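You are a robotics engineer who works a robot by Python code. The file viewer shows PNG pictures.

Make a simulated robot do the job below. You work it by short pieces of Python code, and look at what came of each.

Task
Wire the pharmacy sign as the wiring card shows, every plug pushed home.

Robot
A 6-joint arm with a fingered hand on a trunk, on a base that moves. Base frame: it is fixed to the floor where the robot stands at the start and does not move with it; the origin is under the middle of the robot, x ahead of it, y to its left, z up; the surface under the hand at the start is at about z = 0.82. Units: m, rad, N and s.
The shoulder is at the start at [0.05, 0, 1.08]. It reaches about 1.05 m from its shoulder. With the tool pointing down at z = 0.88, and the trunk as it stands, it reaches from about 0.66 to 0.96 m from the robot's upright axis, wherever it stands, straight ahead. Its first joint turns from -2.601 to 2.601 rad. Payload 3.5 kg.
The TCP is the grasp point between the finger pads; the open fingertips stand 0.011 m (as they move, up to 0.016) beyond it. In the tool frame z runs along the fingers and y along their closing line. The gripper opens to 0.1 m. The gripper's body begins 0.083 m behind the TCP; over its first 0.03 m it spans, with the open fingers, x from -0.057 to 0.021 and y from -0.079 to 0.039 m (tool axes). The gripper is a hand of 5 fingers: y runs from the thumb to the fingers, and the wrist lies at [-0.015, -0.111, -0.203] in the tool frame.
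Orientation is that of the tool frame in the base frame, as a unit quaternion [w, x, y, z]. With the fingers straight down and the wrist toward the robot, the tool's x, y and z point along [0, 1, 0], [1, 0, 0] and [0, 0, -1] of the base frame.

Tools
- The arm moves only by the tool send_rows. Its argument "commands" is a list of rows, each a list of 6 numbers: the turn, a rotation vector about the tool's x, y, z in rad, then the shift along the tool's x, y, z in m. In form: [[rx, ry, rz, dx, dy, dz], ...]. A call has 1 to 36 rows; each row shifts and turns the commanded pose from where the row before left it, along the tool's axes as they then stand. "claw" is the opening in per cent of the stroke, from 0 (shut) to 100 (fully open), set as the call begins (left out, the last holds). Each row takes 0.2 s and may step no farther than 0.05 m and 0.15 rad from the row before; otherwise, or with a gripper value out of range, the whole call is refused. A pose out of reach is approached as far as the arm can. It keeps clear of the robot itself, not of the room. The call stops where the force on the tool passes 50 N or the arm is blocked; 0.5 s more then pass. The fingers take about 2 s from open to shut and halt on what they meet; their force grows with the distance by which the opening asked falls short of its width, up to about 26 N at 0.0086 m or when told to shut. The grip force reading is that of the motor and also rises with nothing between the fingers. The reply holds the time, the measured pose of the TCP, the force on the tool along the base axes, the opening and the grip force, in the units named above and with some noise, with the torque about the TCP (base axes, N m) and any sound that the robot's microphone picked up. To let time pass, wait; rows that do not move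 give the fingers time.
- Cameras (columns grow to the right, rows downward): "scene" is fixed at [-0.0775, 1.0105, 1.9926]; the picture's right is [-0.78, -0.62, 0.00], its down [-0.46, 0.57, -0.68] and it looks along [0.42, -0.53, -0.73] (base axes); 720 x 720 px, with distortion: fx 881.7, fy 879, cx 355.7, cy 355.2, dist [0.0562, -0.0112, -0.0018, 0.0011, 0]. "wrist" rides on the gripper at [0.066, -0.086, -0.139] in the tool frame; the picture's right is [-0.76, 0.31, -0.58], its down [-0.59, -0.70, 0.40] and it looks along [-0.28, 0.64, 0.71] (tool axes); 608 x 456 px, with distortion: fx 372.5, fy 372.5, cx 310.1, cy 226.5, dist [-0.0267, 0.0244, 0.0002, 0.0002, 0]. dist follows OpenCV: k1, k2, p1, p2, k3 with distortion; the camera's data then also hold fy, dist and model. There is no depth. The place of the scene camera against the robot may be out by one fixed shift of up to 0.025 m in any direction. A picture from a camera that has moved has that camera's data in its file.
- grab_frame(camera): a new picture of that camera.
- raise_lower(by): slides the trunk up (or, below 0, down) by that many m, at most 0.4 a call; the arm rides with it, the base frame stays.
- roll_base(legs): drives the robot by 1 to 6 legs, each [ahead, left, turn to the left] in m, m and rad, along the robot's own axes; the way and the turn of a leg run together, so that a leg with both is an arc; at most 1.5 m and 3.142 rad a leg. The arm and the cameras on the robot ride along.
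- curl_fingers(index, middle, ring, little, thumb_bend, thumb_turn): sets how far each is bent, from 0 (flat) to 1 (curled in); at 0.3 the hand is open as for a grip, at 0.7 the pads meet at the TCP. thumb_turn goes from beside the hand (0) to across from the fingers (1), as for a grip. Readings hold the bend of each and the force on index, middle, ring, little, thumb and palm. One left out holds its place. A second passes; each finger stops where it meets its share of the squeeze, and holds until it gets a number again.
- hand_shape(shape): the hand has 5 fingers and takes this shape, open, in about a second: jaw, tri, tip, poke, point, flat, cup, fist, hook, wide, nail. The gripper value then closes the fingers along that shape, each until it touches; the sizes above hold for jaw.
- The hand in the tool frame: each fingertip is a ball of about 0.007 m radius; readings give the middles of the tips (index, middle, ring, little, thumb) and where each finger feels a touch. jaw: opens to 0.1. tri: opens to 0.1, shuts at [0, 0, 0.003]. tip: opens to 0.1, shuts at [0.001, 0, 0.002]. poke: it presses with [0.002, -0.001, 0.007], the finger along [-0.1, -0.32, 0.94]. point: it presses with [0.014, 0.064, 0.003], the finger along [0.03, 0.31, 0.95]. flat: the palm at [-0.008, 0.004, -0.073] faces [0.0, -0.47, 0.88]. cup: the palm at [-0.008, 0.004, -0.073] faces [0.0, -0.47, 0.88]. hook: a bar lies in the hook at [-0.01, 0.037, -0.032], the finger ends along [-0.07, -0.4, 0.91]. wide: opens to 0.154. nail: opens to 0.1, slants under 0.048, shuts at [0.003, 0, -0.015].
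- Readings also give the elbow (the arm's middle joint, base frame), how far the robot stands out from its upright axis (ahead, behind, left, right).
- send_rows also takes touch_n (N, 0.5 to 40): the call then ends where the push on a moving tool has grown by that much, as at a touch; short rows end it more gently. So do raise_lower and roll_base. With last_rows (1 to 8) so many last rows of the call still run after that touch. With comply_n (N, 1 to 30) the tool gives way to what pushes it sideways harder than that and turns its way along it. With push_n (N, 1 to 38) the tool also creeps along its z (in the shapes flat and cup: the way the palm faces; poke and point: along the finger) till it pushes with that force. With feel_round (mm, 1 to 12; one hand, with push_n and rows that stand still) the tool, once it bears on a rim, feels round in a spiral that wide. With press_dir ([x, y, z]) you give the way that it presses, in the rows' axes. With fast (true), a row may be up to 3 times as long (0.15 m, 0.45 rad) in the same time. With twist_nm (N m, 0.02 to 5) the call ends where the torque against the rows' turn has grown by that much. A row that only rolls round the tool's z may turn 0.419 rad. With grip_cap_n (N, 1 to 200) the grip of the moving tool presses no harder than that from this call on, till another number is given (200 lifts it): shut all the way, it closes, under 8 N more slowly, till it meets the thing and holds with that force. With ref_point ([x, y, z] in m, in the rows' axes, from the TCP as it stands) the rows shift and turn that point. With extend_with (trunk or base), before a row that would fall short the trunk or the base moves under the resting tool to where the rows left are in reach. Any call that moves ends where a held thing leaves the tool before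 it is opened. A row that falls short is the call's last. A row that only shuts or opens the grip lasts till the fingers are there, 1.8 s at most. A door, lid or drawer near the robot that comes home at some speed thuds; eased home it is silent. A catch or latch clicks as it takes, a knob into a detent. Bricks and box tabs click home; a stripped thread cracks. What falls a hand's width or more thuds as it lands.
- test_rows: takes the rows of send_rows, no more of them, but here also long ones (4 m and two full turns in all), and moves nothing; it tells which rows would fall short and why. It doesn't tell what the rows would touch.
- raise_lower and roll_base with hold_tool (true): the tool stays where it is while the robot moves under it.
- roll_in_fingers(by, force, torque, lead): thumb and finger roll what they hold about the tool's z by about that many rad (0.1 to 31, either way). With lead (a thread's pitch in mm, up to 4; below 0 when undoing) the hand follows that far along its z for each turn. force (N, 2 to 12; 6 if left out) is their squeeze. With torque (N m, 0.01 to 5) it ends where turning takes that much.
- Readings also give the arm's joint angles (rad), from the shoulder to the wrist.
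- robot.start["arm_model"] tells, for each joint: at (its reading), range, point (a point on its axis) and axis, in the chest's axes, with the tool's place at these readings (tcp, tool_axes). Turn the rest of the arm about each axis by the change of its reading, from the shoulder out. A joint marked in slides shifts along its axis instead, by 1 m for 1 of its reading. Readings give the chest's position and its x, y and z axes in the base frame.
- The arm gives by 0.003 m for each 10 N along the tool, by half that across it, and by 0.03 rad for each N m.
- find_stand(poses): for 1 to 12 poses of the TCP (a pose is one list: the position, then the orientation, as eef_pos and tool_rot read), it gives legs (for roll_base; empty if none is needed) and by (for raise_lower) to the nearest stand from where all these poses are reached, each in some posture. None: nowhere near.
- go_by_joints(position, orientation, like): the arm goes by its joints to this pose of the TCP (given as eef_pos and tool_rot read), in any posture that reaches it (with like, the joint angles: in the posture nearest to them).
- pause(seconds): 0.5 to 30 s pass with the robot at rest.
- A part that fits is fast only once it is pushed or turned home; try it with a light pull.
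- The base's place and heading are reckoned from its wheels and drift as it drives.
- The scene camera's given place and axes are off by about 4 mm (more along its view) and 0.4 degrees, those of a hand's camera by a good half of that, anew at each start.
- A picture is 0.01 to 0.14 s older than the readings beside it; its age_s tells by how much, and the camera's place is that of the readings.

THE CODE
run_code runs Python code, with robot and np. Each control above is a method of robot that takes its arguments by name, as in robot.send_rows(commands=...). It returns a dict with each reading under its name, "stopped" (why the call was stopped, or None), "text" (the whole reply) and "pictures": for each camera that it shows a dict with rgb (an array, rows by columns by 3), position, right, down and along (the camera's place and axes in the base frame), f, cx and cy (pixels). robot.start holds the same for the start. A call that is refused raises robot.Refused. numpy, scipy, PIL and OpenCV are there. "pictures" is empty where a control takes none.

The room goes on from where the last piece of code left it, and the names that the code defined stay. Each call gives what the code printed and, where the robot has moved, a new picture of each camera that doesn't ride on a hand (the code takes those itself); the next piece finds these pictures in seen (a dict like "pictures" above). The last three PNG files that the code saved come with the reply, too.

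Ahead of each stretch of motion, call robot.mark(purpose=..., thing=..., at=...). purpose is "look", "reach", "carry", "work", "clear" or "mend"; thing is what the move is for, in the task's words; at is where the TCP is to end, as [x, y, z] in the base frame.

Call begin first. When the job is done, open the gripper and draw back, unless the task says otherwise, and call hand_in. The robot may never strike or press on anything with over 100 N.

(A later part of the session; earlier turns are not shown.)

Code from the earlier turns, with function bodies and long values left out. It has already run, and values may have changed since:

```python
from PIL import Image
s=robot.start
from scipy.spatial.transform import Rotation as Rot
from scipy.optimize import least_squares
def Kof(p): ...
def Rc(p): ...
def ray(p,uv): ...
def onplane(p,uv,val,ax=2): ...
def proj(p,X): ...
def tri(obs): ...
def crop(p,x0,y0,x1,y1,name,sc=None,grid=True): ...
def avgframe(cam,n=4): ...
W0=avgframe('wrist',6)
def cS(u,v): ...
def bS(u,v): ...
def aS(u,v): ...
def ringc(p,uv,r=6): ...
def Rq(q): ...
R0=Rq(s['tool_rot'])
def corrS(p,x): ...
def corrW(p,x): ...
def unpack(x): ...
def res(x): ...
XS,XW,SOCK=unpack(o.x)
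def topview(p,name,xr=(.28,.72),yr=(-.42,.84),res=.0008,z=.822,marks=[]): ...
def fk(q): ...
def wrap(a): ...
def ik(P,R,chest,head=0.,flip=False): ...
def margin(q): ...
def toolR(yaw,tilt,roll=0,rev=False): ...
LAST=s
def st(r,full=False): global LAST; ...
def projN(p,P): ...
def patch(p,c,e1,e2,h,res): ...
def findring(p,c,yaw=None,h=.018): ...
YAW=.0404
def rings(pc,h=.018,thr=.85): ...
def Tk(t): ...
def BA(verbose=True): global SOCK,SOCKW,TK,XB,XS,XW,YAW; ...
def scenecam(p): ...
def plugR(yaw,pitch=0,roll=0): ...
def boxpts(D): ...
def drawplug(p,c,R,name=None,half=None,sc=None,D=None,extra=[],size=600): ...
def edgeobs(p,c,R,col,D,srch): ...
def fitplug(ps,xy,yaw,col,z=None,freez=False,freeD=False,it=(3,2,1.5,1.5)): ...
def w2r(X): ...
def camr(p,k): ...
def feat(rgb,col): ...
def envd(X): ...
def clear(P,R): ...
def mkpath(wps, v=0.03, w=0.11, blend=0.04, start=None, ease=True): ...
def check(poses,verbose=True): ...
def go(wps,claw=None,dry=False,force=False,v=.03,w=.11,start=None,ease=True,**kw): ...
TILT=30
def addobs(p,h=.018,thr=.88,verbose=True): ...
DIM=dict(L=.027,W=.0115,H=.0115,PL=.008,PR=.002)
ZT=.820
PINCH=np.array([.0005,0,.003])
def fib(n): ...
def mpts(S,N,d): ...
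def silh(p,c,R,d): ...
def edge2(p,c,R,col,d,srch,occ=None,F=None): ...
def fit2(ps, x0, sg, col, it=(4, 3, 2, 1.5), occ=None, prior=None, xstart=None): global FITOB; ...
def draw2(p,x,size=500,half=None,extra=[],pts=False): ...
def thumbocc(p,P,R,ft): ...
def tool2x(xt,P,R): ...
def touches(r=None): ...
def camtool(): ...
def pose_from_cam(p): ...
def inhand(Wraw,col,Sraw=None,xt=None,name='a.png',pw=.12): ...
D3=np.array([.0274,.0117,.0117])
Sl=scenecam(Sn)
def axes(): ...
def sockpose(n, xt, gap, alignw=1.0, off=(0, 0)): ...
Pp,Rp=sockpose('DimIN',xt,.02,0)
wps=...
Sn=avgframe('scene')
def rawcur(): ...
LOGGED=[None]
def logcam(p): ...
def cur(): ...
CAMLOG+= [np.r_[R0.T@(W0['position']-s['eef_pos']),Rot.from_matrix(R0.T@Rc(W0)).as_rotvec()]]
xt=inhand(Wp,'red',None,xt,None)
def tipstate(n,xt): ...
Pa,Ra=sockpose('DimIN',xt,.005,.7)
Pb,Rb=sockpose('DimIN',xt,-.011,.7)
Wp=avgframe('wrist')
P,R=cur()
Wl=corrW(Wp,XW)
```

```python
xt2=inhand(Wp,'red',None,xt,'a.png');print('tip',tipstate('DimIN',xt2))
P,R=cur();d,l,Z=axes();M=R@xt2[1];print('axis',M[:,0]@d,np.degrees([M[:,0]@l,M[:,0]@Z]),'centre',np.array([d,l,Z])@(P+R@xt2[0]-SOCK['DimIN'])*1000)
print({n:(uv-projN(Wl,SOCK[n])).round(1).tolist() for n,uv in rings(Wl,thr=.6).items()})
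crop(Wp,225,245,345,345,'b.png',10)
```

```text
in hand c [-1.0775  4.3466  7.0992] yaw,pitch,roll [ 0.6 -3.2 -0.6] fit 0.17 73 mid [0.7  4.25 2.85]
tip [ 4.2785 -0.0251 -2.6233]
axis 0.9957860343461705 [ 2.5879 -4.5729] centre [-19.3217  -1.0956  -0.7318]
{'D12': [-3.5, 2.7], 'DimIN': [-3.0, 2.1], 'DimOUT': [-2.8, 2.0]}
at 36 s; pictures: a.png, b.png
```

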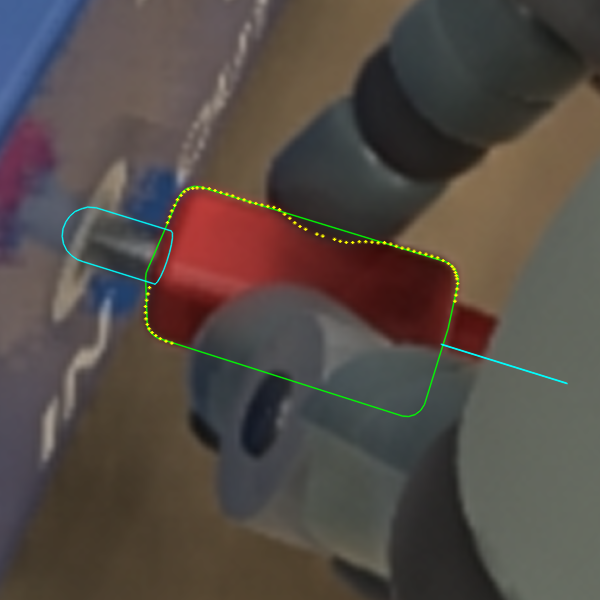

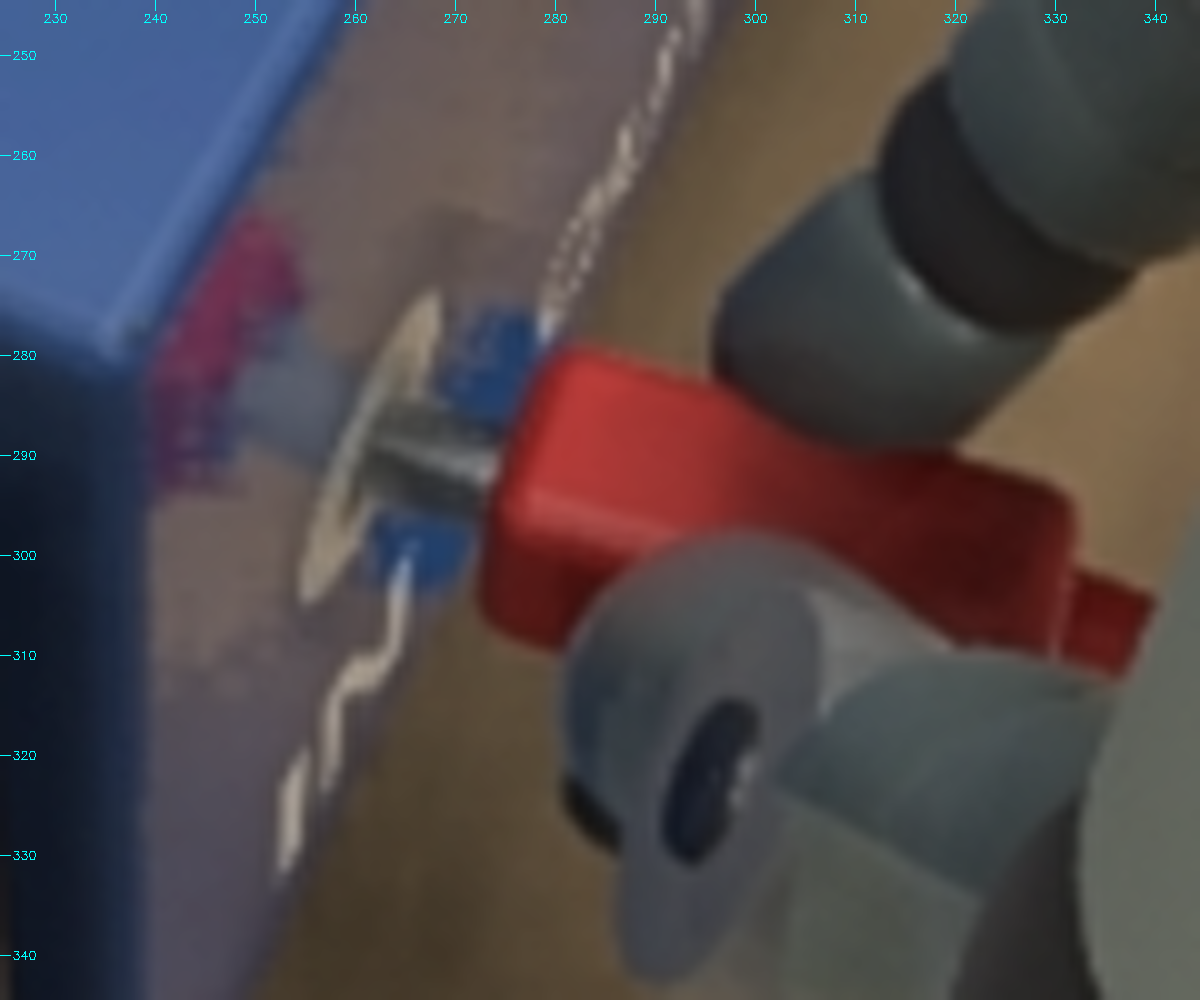

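```python
P,R=cur()
go([(P+d*.012,R)],v=.0015,ease=False,touch_n=13,start=(P,R));print('tip',tipstate('DimIN',xt2));print(LAST['fingertips'],LAST['finger forces'])
Wp=avgframe('wrist');crop(Wp,225,245,345,345,'b.png',10)
```

```text
rows 9 margin 0.51 at 8 [-0.61  1.36  0.    0.23 -0.8  -1.4   2.44] clear 0.022 (part 8 at 8) jump 0.00
t 38.0 pos [0.6035, 0.6202, 0.8746] F [-7.8, 0.1, 0.8] T [0.01, 0.02, -0.04] gap 0.0075 gf 26.0 stopped stopped in row 9: the force on the tool changed by as much as was asked; the commanded pose now lies on the row's line, as far along as the tool got
    touch: [[0.0004, 0.0102, 0.0037], -, -, -, [-0.001, -0.0021, 0.0012]] | joints allow a turn about the tool's z of: [0.873, -1.745] | stopped in row 9: the force on the tool changed by as much as was asked; the commanded pose now lies on the row's line, as far along as the tool got
  err [-8.5988 -1.2921  3.3048] [-0.17  0.23 -0.28]
tip [ 7.5835 -1.1304  0.583 ]
[[0.0008, 0.0141, 0.0032], [-0.0082, -0.0163, -0.05], [-0.0222, -0.0196, -0.0556], [-0.0317, -0.0165, -0.063], [-0.0021, -0.0071, 0.001]] [24.5, 0.1, 0.1, 0.0, 25.8, 0.0]
at 38 s; pictures: scene, b.png
```

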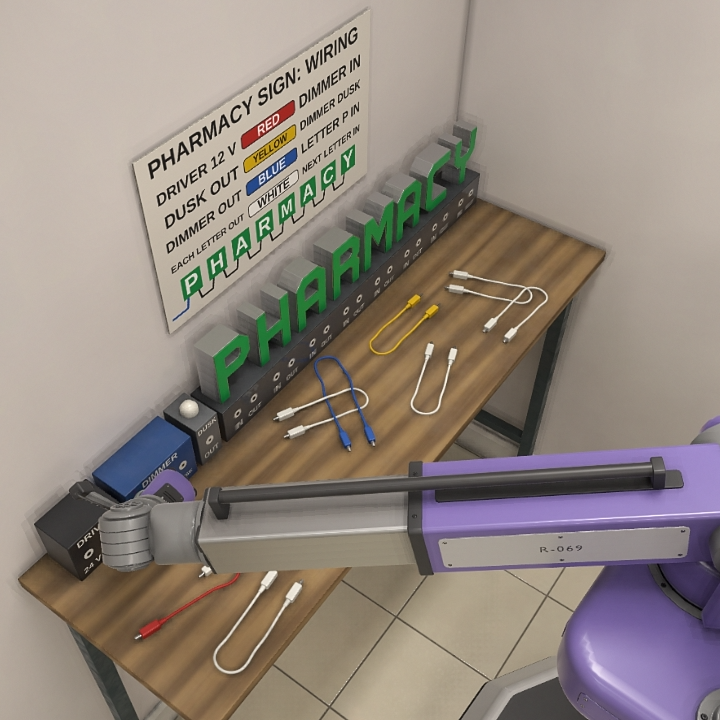

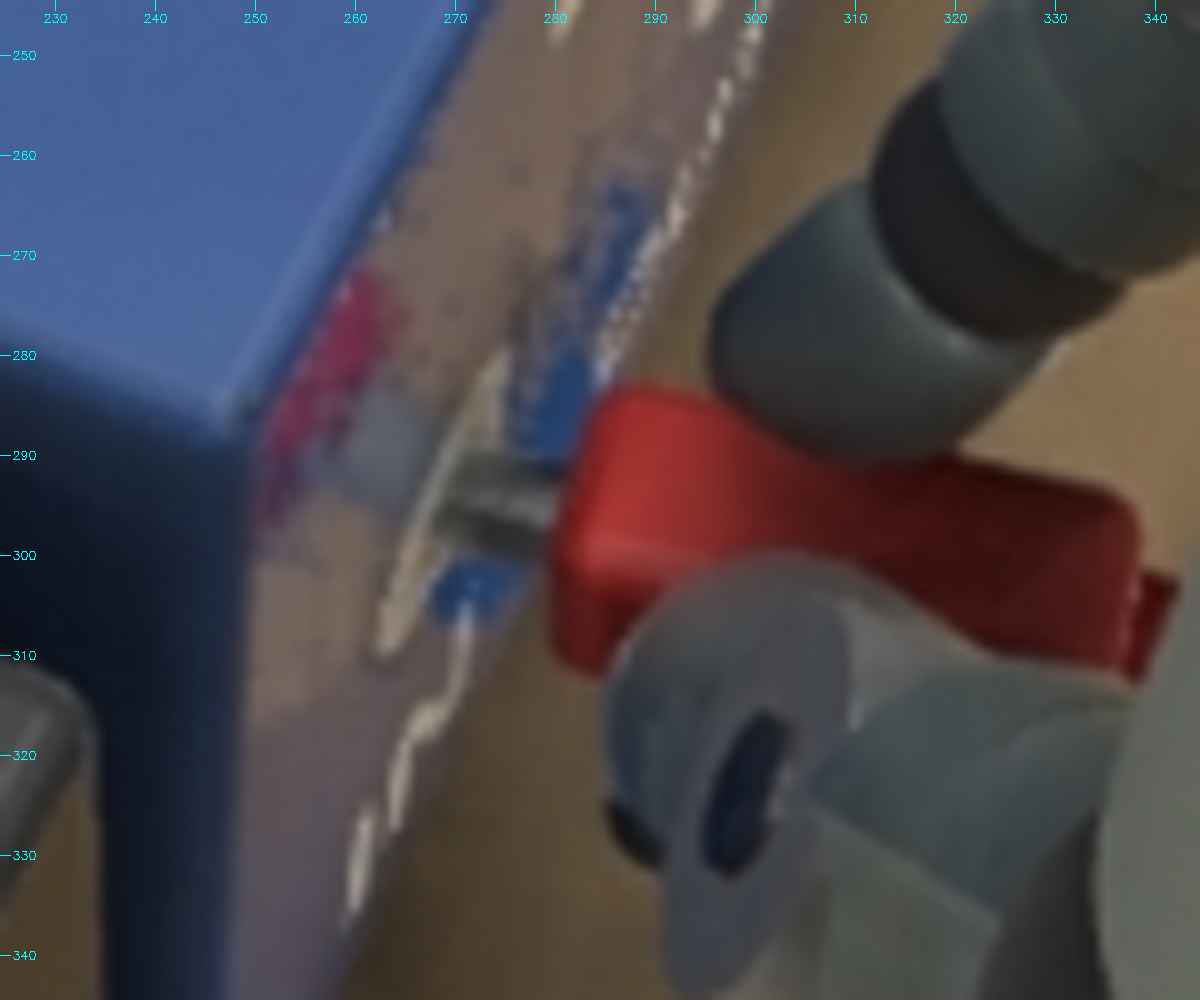

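```python
def localcam(p,thr=.6,skip=(),h=.016,verbose=True):
    # camera of one picture, nudged so that the rings in it fall on the socket model
    c=corrW(p,XW);dd={n:u for n,u in rings(c,h,thr).items() if n not in skip and np.linalg.norm(SOCK[n]-c['position'])<.45}
    if not dd:return c,dd
    X=np.array([SOCK[n] for n in dd]);U=np.array(list(dd.values()))
    o=least_squares(lambda x:np.r_[((projN(corrW(p,XW+x),X)-U)/.3).ravel(),x[:3]/.0009,x[3:]/.002],np.zeros(6),x_scale=.001,loss='soft_l1')
    if verbose:print('rings',list(dd),'d',o.x*1000,'res',np.abs(o.fun[:-6]).max().round(1))
    return corrW(p,XW+o.x),dd
def insock(Wraw,n,col,xt,name='a.png',hole=True):
    Wl,dd=localcam(Wraw);Wn=corrW(Wraw,XW);P,R=pose_from_cam(Wraw)
    A=Rc(Wl)@Rc(Wn).T;P=Wl['position']+A@(P-Wn['position']);R=A@R
    t=touches();ft=LAST['fingertips'];mid=(np.array(t[0])+t[4])/2;d,l,Z=axes();B=np.array([d,l,Z])
    def prior(x):
        c=R.T@(x[:3]-P);Mw=plugR(*x[3:6]);M=R.T@Mw;v=B@(x[:3]-SOCK[n]);a=B@Mw[:,0];h=v-a*v[0]/a[0]
        return np.r_[(mid-c)@M[:,1]/.0005,M[1,2]/.12,(h[1:]/.0005 if hole else [])]
    x,e,nn=fit2([Wl],tool2x(xt,P,R),[.004]*3+[.2,.2,.3]+[1e-6]*3,col,it=(8,6,4,3,2,1.5),occ=[thumbocc(Wl,P,R,ft)],prior=prior)
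    a=B@plugR(*x[3:6])[:,0];v=B@(x[:3]-SOCK[n]);print('centre',v*1000,'front gap %.1f'%(-(v+a*D3[0]/2)[0]*1000),'yaw,pitch',np.degrees(a[1:]).round(1),'roll %.1f'%np.degrees(x[5]),'pinch',B@(P+R@mid-SOCK[n])*1000,e,nn)
    if name:Image.fromarray(draw2(Wl,x,800,pts=True,extra=[SOCK[n]-d*k*.01 for k in range(5)],half=65)).save(name)
    return (R.T@(x[:3]-P),R.T@plugR(*x[3:6])),P,R
xt3,P3,R3=insock(Wp,'DimIN','red',xt2)
_=insock(Wp,'DimIN','red',xt2,'b.png',hole=False)
```

```text
rings ['D12', 'DimIN', 'DimOUT', 'DimDUSK', 'DuskOUT', 'Pin'] d [ 0.1852  0.0226  0.1997 -0.5657  0.3661  0.4644] res 0.4
centre [-19.5432  -3.1501   1.53  ] front gap 6.0 yaw,pitch [ 7.5 -4.3] roll -7.1 pinch [-17.7874  -1.9455   6.8548] 0.19 67
rings ['D12', 'DimIN', 'DimOUT', 'DimDUSK', 'DuskOUT', 'Pin'] d [ 0.1852  0.0226  0.1997 -0.5657  0.3661  0.4644] res 0.4
centre [-19.6471  -2.4674   2.397 ] front gap 6.2 yaw,pitch [  3.1 -10.8] roll -2.2 pinch [-17.7874  -1.9455   6.8548] 0.14 65
at 38 s; pictures: a.png, b.png
```

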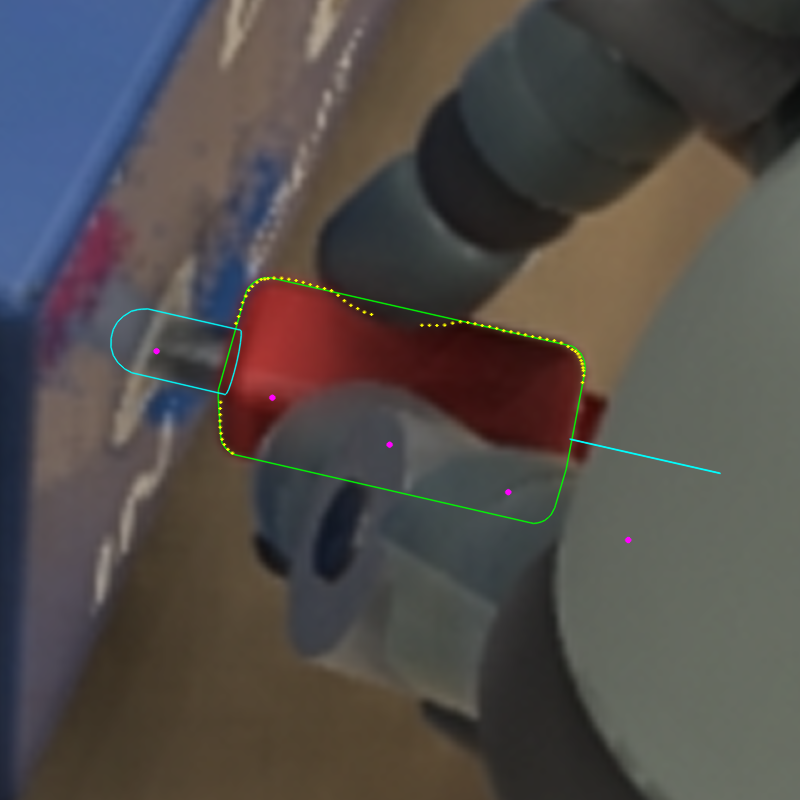

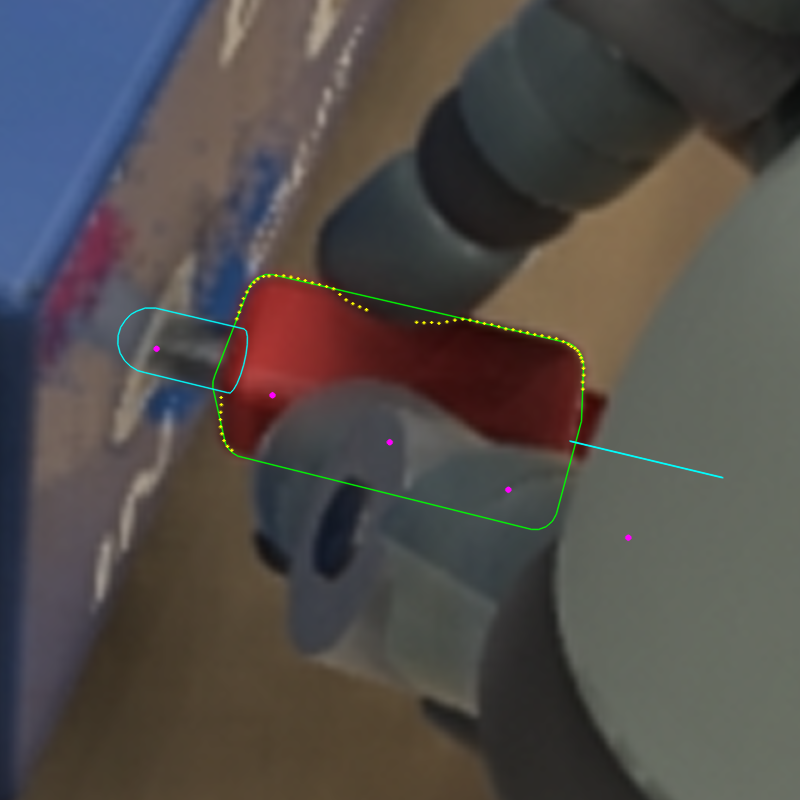

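```python
A=(Rot.from_rotvec(Z*np.radians(-7))*Rot.from_rotvec(-l*np.radians(4.5))).as_matrix();h=SOCK['DimIN']+d*.002
Pn=h+A@(P3-h);Rn=A@R3;print((Pn-P3)*1000)
rows,poses=mkpath([(Pn,Rn)],v=.001,w=.03,start=(P3,R3),ease=False);check(poses)
rows=np.r_[rows,np.zeros((3,6))]
st(robot.send_rows(commands=rows.tolist(),push_n=10,press_dir=(Rn.T@d).tolist()));print(LAST['fingertips'],LAST['finger forces'])
Wp=avgframe('wrist');logcam(Wp);crop(Wp,225,245,345,345,'b.png',10)
xt4,P4,R4=insock(Wp,'DimIN','red',xt3)
```

```text
[-0.3451  2.5879 -1.6604]
rows 5 margin 0.41 at 4 [-0.63  1.35  0.    0.24 -0.84 -1.47  2.59] clear 0.029 (part 8 at 4) jump 0.03
t 39.8 pos [0.6047, 0.623, 0.8712] F [-9.5, 1.8, 1.9] T [-0.03, 0.02, 0.02] gap 0.0076 gf 25.9 stopped None
    mean force: [-9.11, 1.15, 1.45] | touch: [[0.0011, 0.0102, 0.003], -, -, -, [-0.0005, -0.0024, 0.0027]] | joints allow a turn about the tool's z of: [0.524, -1.92]
[[0.0008, 0.0141, 0.0032], [-0.0082, -0.0163, -0.05], [-0.0222, -0.0196, -0.0556], [-0.0317, -0.0165, -0.063], [-0.0001, -0.0068, 0.001]] [24.3, 0.0, 0.1, 0.0, 25.9, 0.0]
rings ['D12', 'DimOUT', 'DimDUSK', 'DuskOUT', 'Pin'] d [ 0.4081 -0.2975 -0.5315  0.6564 -0.1652 -0.7446] res 0.6
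centre [-17.8257   0.6879  -0.1039] front gap 4.1 yaw,pitch [-2.1 -0.3] roll -4.5 pinch [-16.2811   1.5315   4.7756] 0.23 72
at 40 s; pictures: scene, b.png, a.png
```

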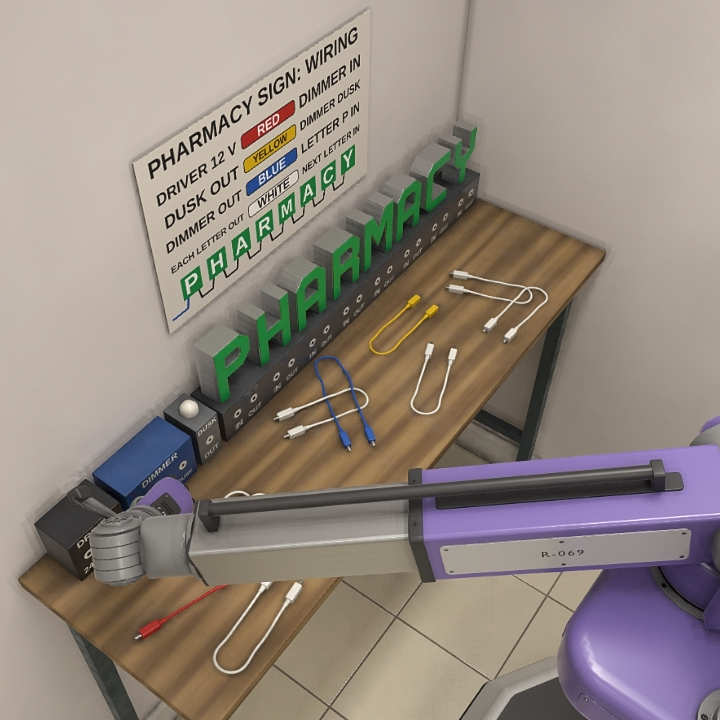

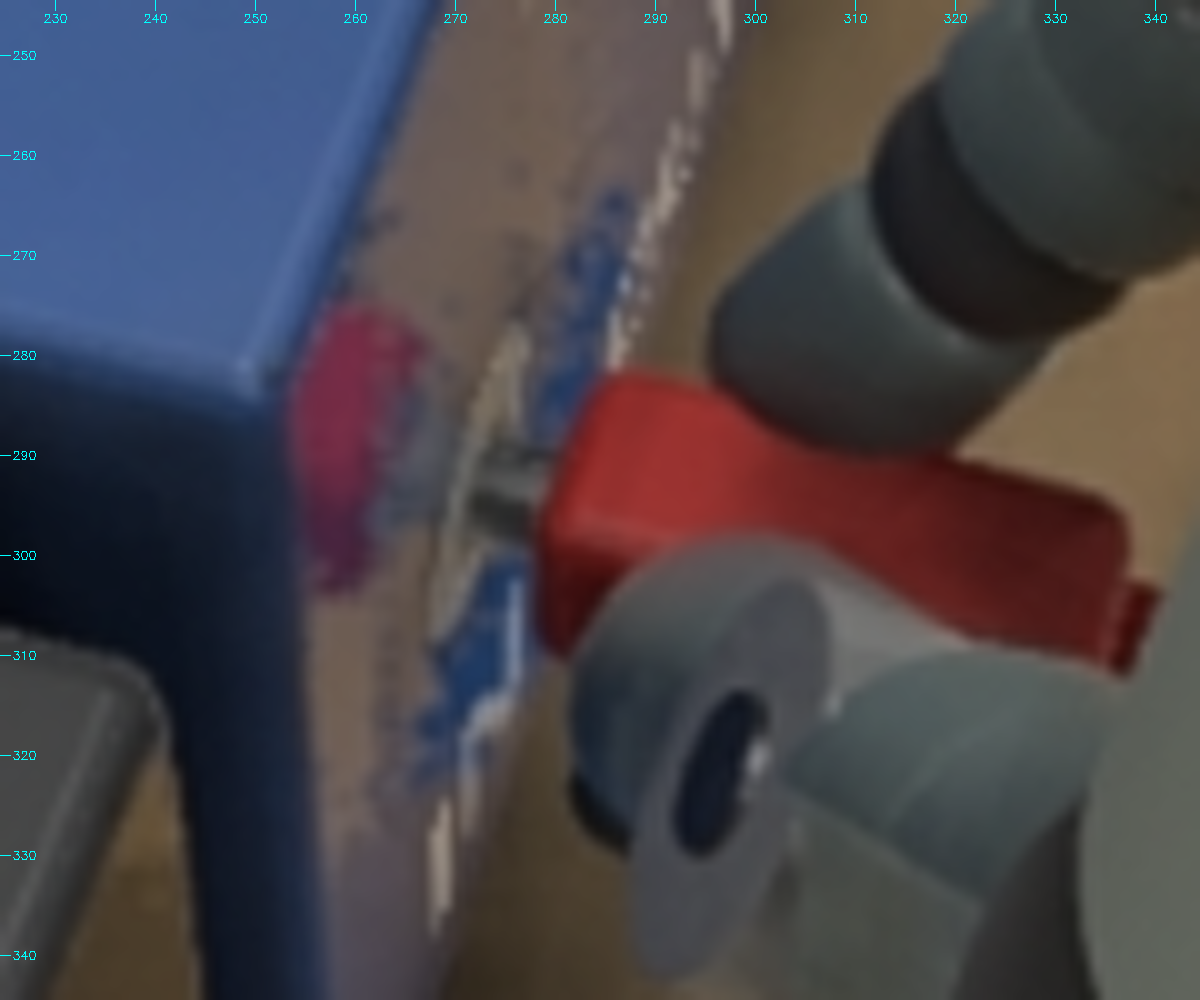

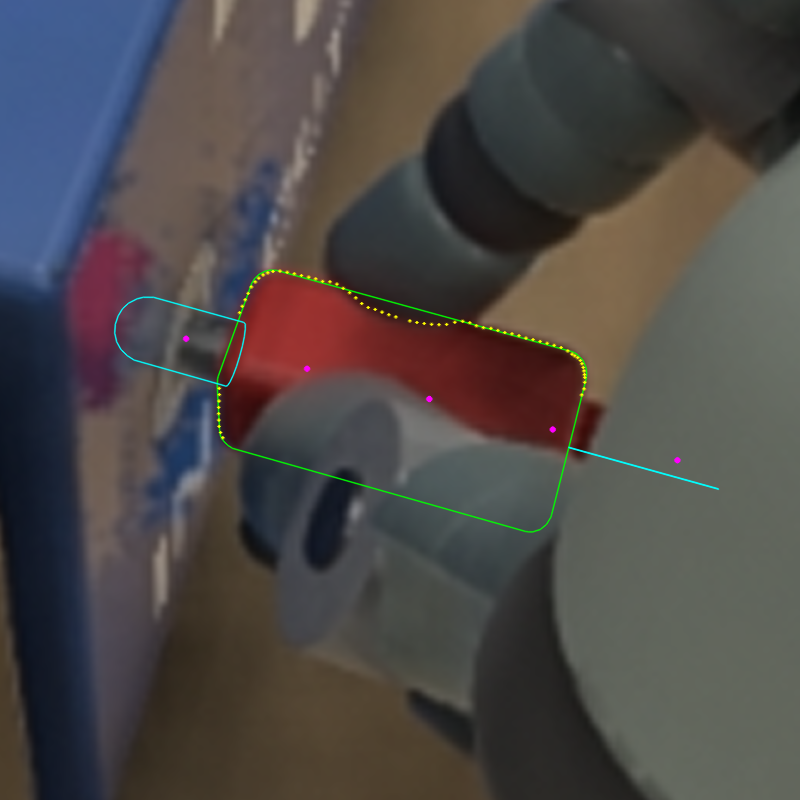

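```python
st(robot.send_rows(commands=np.zeros((5,6)).tolist(),push_n=17,press_dir=(R4.T@d).tolist()));print(LAST['fingertips'],LAST['finger forces'])
Wp=avgframe('wrist');logcam(Wp);crop(Wp,225,245,345,345,'b.png',10)
xt5,P5,R5=insock(Wp,'DimIN','red',xt4)
```

```text
t 41.2 pos [0.6087, 0.6226, 0.8717] F [-11.3, 1.4, 0.5] T [0.02, 0.03, -0.01] gap 0.0076 gf 25.9 stopped None
    mean force: [-10.36, 1.64, 1.29] | touch: [[0.0005, 0.0109, 0.0032], -, -, -, [0.0016, -0.0019, 0.002]] | joints allow a turn about the tool's z of: [0.524, -1.92] | heard: snap
[[0.0008, 0.0141, 0.0032], [-0.0082, -0.0163, -0.05], [-0.0222, -0.0196, -0.0556], [-0.0317, -0.0165, -0.063], [0.0012, -0.0067, 0.0004]] [23.4, 0.0, 0.0, 0.0, 24.7, 0.1]
rings ['D12', 'DimOUT', 'DimDUSK', 'DuskOUT', 'Pin'] d [ 0.3837 -0.7204 -0.652  -0.1731  0.0349 -0.0813] res 0.9
centre [-14.3778   0.8843  -0.1623] front gap 0.7 yaw,pitch [-2.9 -0.8] roll 0.1 pinch [-12.0713   0.7855   5.4158] 0.19 63
at 41 s; pictures: scene, b.png, a.png
```

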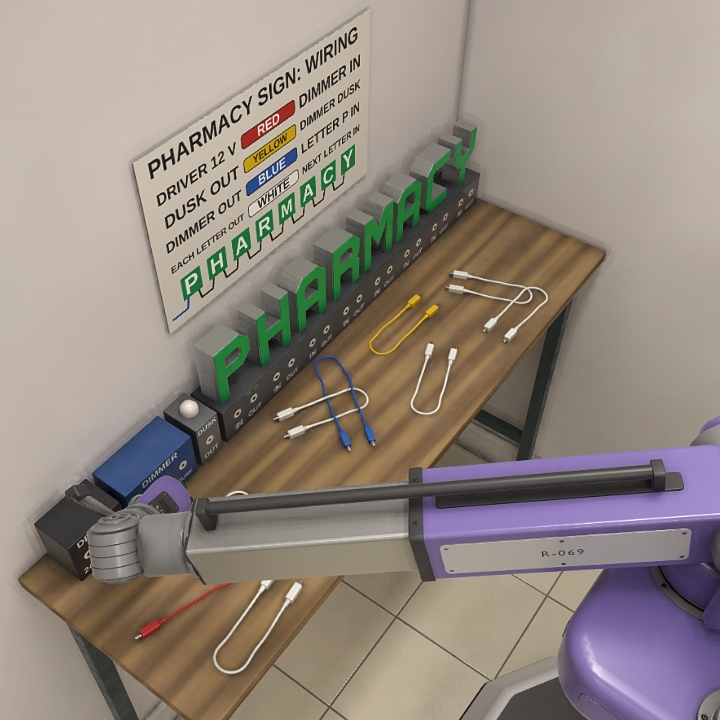

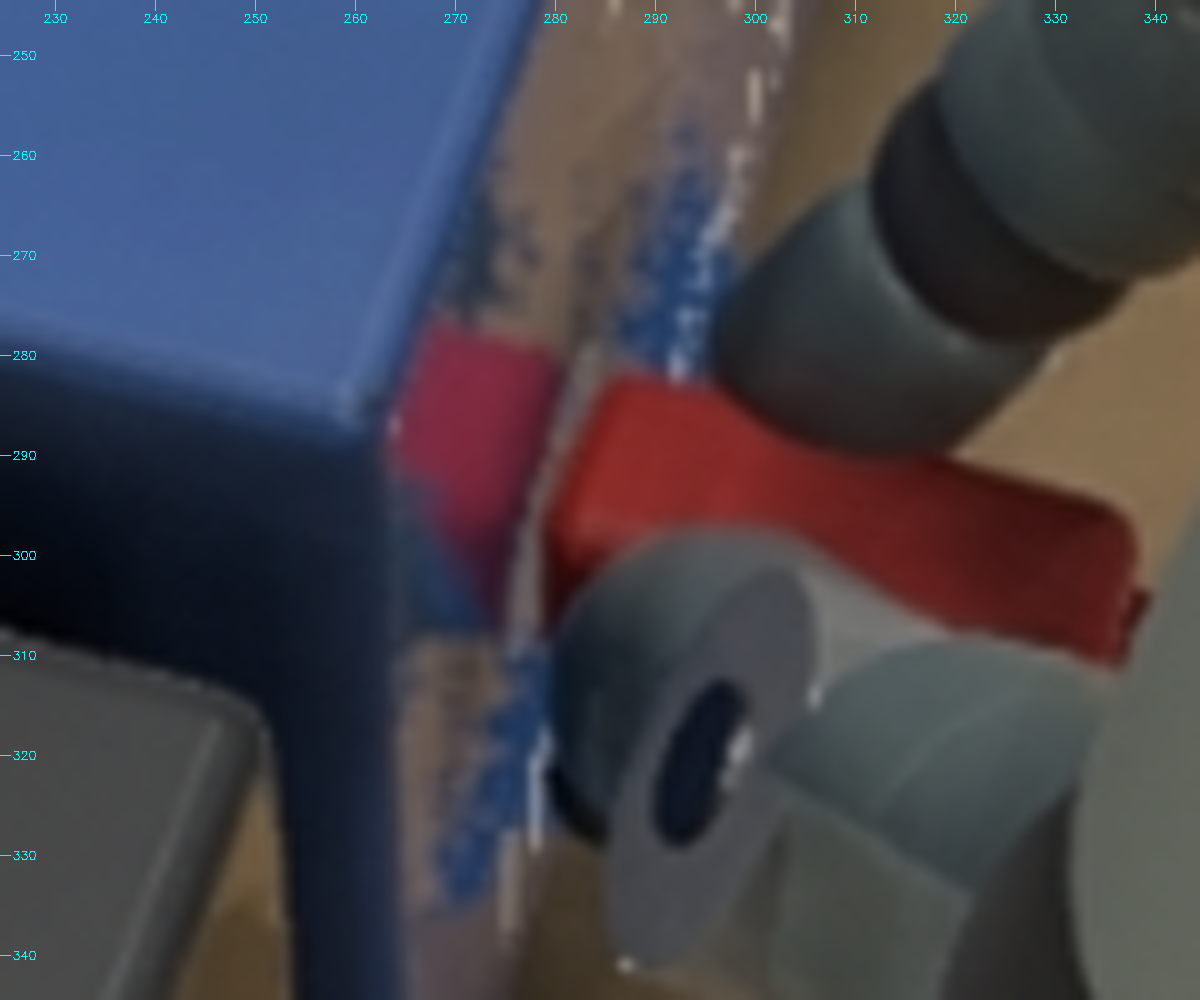

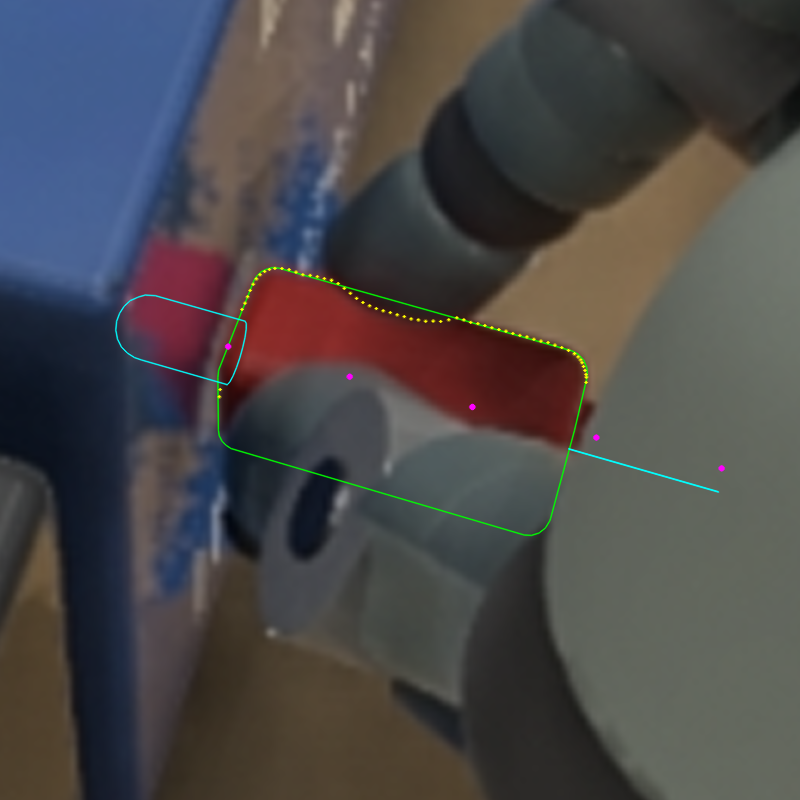

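```python
st(robot.send_rows(commands=[[0,0,0,*(R5.T@d*-.002)]]*2+[[0]*6]*2));print(LAST['fingertips'],LAST['finger forces'])
Wp=avgframe('wrist');logcam(Wp);xt6,P6,R6=insock(Wp,'DimIN','red',xt5,'b.png')
Sn=avgframe('scene');Sl=scenecam(Sn)
print(onplane(Sl,(150,630),.826))
def findplug(ps,xy,yaw,col,name='a.png',occ=None,sz=1e-5,it=(6,4,3,2,1.5),size=500):
    x,e,n=fit2(ps,[xy[0],xy[1],ZT+.0058,np.radians(yaw),0,0,*D3],[.02,.02,sz,.5,1e-4,1e-4,1e-6,1e-6,1e-6],col,it=it,occ=occ)
    print('plug',x[:3],'yaw %.1f'%np.degrees(x[3]),e,n)
    if name:Image.fromarray(np.hstack([draw2(p,x,size,pts=True) for p in ps])).save(name)
    return x
xp=findplug([Sl],onplane(Sl,(150,630),.826),60,'red')
topview(Sl,'c.png',yr=(.4,.84),res=.0005);
```

```text
t 42.1 pos [0.608, 0.623, 0.8695] F [-6.7, 0.7, 2.2] T [0.01, -0.02, 0.09] gap 0.0072 gf 25.7 stopped None
    mean force: [-5.7, 0.42, 1.06] | touch: [[0.001, 0.0085, 0.0033], -, -, -, [0.0017, -0.0036, 0.0023]] | joints allow a turn about the tool's z of: [0.524, -1.92]
[[0.0008, 0.0141, 0.0032], [-0.0082, -0.0163, -0.05], [-0.0222, -0.0196, -0.0556], [-0.0317, -0.0165, -0.063], [0.0018, -0.0067, 0.0022]] [23.1, 0.0, 0.0, 0.0, 23.5, 0.0]
rings ['D12', 'DimOUT', 'DimDUSK', 'DuskOUT', 'Pin'] d [-0.0856 -0.0557 -0.3372  0.2764 -0.2079 -0.1922] res 0.2
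centre [-14.6379   2.6159   1.9388] front gap 1.3 yaw,pitch [-9.2 -7.9] roll -6.5 pinch [-12.4283   2.9322   4.8442] 0.16 62
[0.4848 0.7382 0.826 ]
plug [0.4868 0.737  0.8258] yaw 75.6 0.1 56
at 42 s; pictures: scene, b.png, a.png, c.png
```

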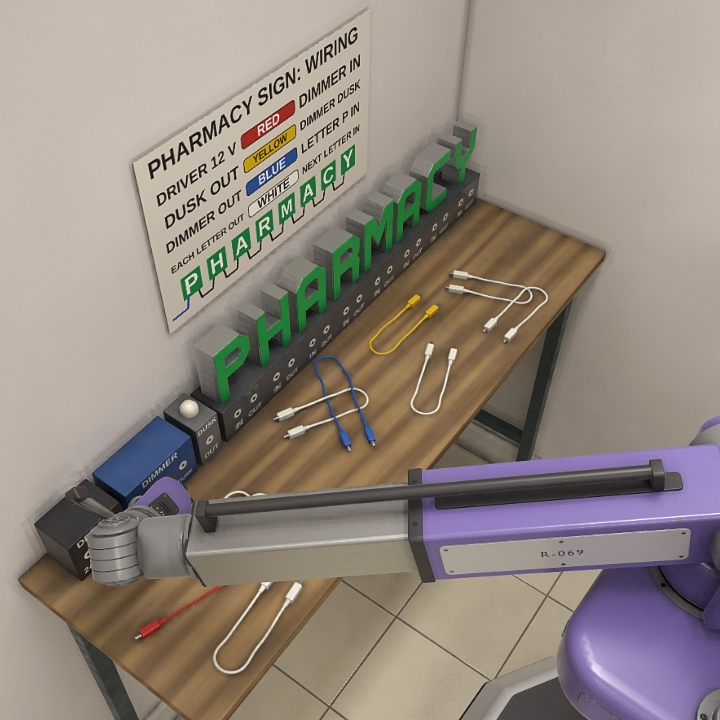

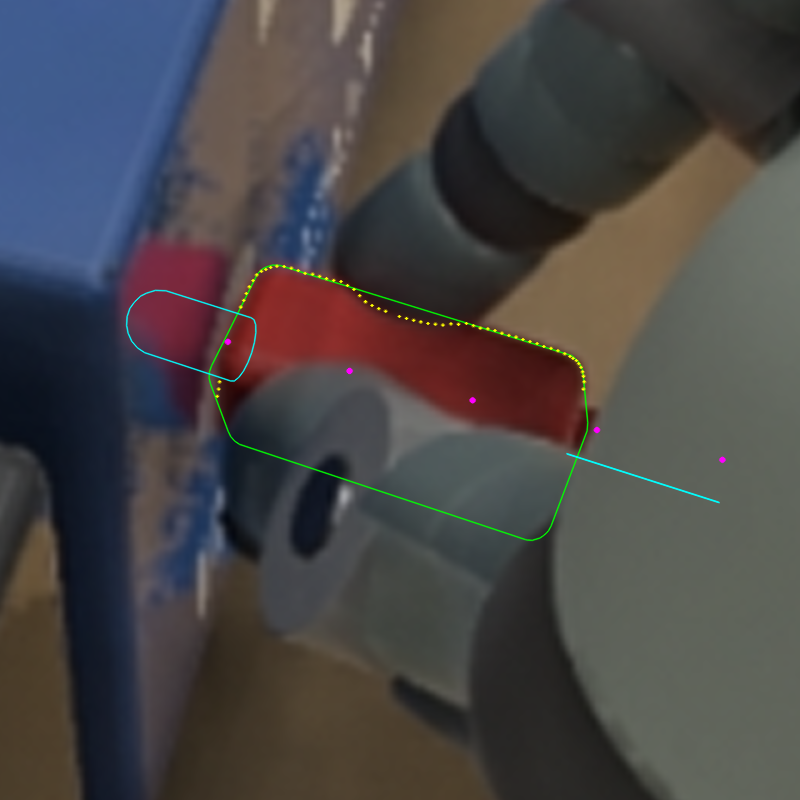

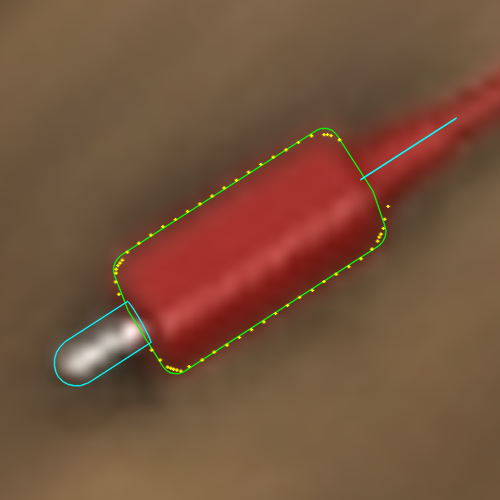

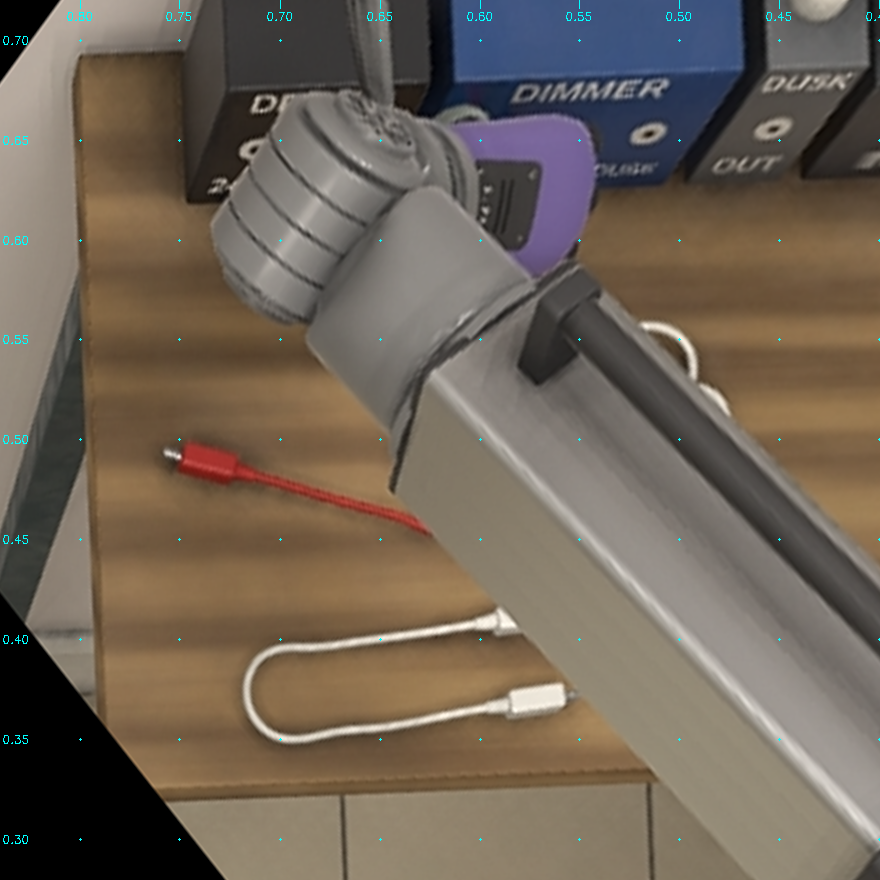

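```python
st(robot.send_rows(commands=[[0,0,0,*(R5.T@d*-.0032)]]+[[0]*6]*2))
Wp=avgframe('wrist');crop(Wp,225,245,345,345,'b.png',6)
P,R=cur()
robot.mark(purpose='clear',thing='red plug in DIMMER IN',at=(P+[-.02,0,.035]).tolist())
st(robot.send_rows(commands=[[0]*6],claw=21))
def hoverpose(xp,tilt=None,roll=0):
    Rg=toolR(np.degrees(xp[3]),tilt or TILT,roll);Pt=np.array([xp[0],xp[1],ZT+.0103])-Rg@PINCH
    return Pt,Rg,Pt+Rg@np.array([-.010,-.004,-.040])
Pt,Rg,Ph=hoverpose(xp)
robot.mark(purpose='reach',thing='red cable, second plug',at=Pt.tolist())
go([(P+[-.015,0,.035],R,.02),((P+Ph)/2+[-.01,0,.045],toolR(45,30)),(Ph,Rg,.02)])
Wp=avgframe('wrist');Sn=avgframe('scene');Sl=scenecam(Sn);Wl=corrW(Wp,XW)
xp2=findplug([Wl],xp[:2],np.degrees(xp[3]),'red')
Image.fromarray(Wp['rgb']).resize((1216,912),Image.BICUBIC).save('c.png')
```

```text
t 42.8 pos [0.6053, 0.6229, 0.87] F [-1.5, 2.8, 1.4] T [0.0, -0.04, 0.13] gap 0.0064 gf 26.0 stopped None
    mean force: [-0.14, 3.25, 1.09] | touch: [[0.0008, 0.0097, 0.0018], -, -, -, [0.0018, -0.0027, 0.0018]] | joints allow a turn about the tool's z of: [0.524, -2.094]
t 44.2 pos [0.6054, 0.6225, 0.8695] F [-0.1, -0.3, 0.2] T [0.01, 0.01, -0.04] gap 0.0242 gf 0.1 stopped None
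    mean force: [-0.14, 0.72, 0.69] | joints allow a turn about the tool's z of: [0.524, -2.094]
rows 17 margin 0.27 at 16 [-0.63  1.27  0.    0.05 -0.42 -0.53  1.34] clear 0.028 (part 8 at 0) jump 0.13
t 47.9 pos [0.4747, 0.7076, 0.864] F [0.1, -0.8, 0.2] T [0.01, -0.04, 0.02] gap 0.0221 gf 0.0 stopped None
    joints allow a turn about the tool's z of: [2.269, -0.175]
  err [-0.2999 -0.6106  2.6158] [-0.05 -0.19  0.18]
plug [0.4882 0.7395 0.8258] yaw 75.7 0.1 111
at 48 s; pictures: scene, b.png, a.png, c.png
```

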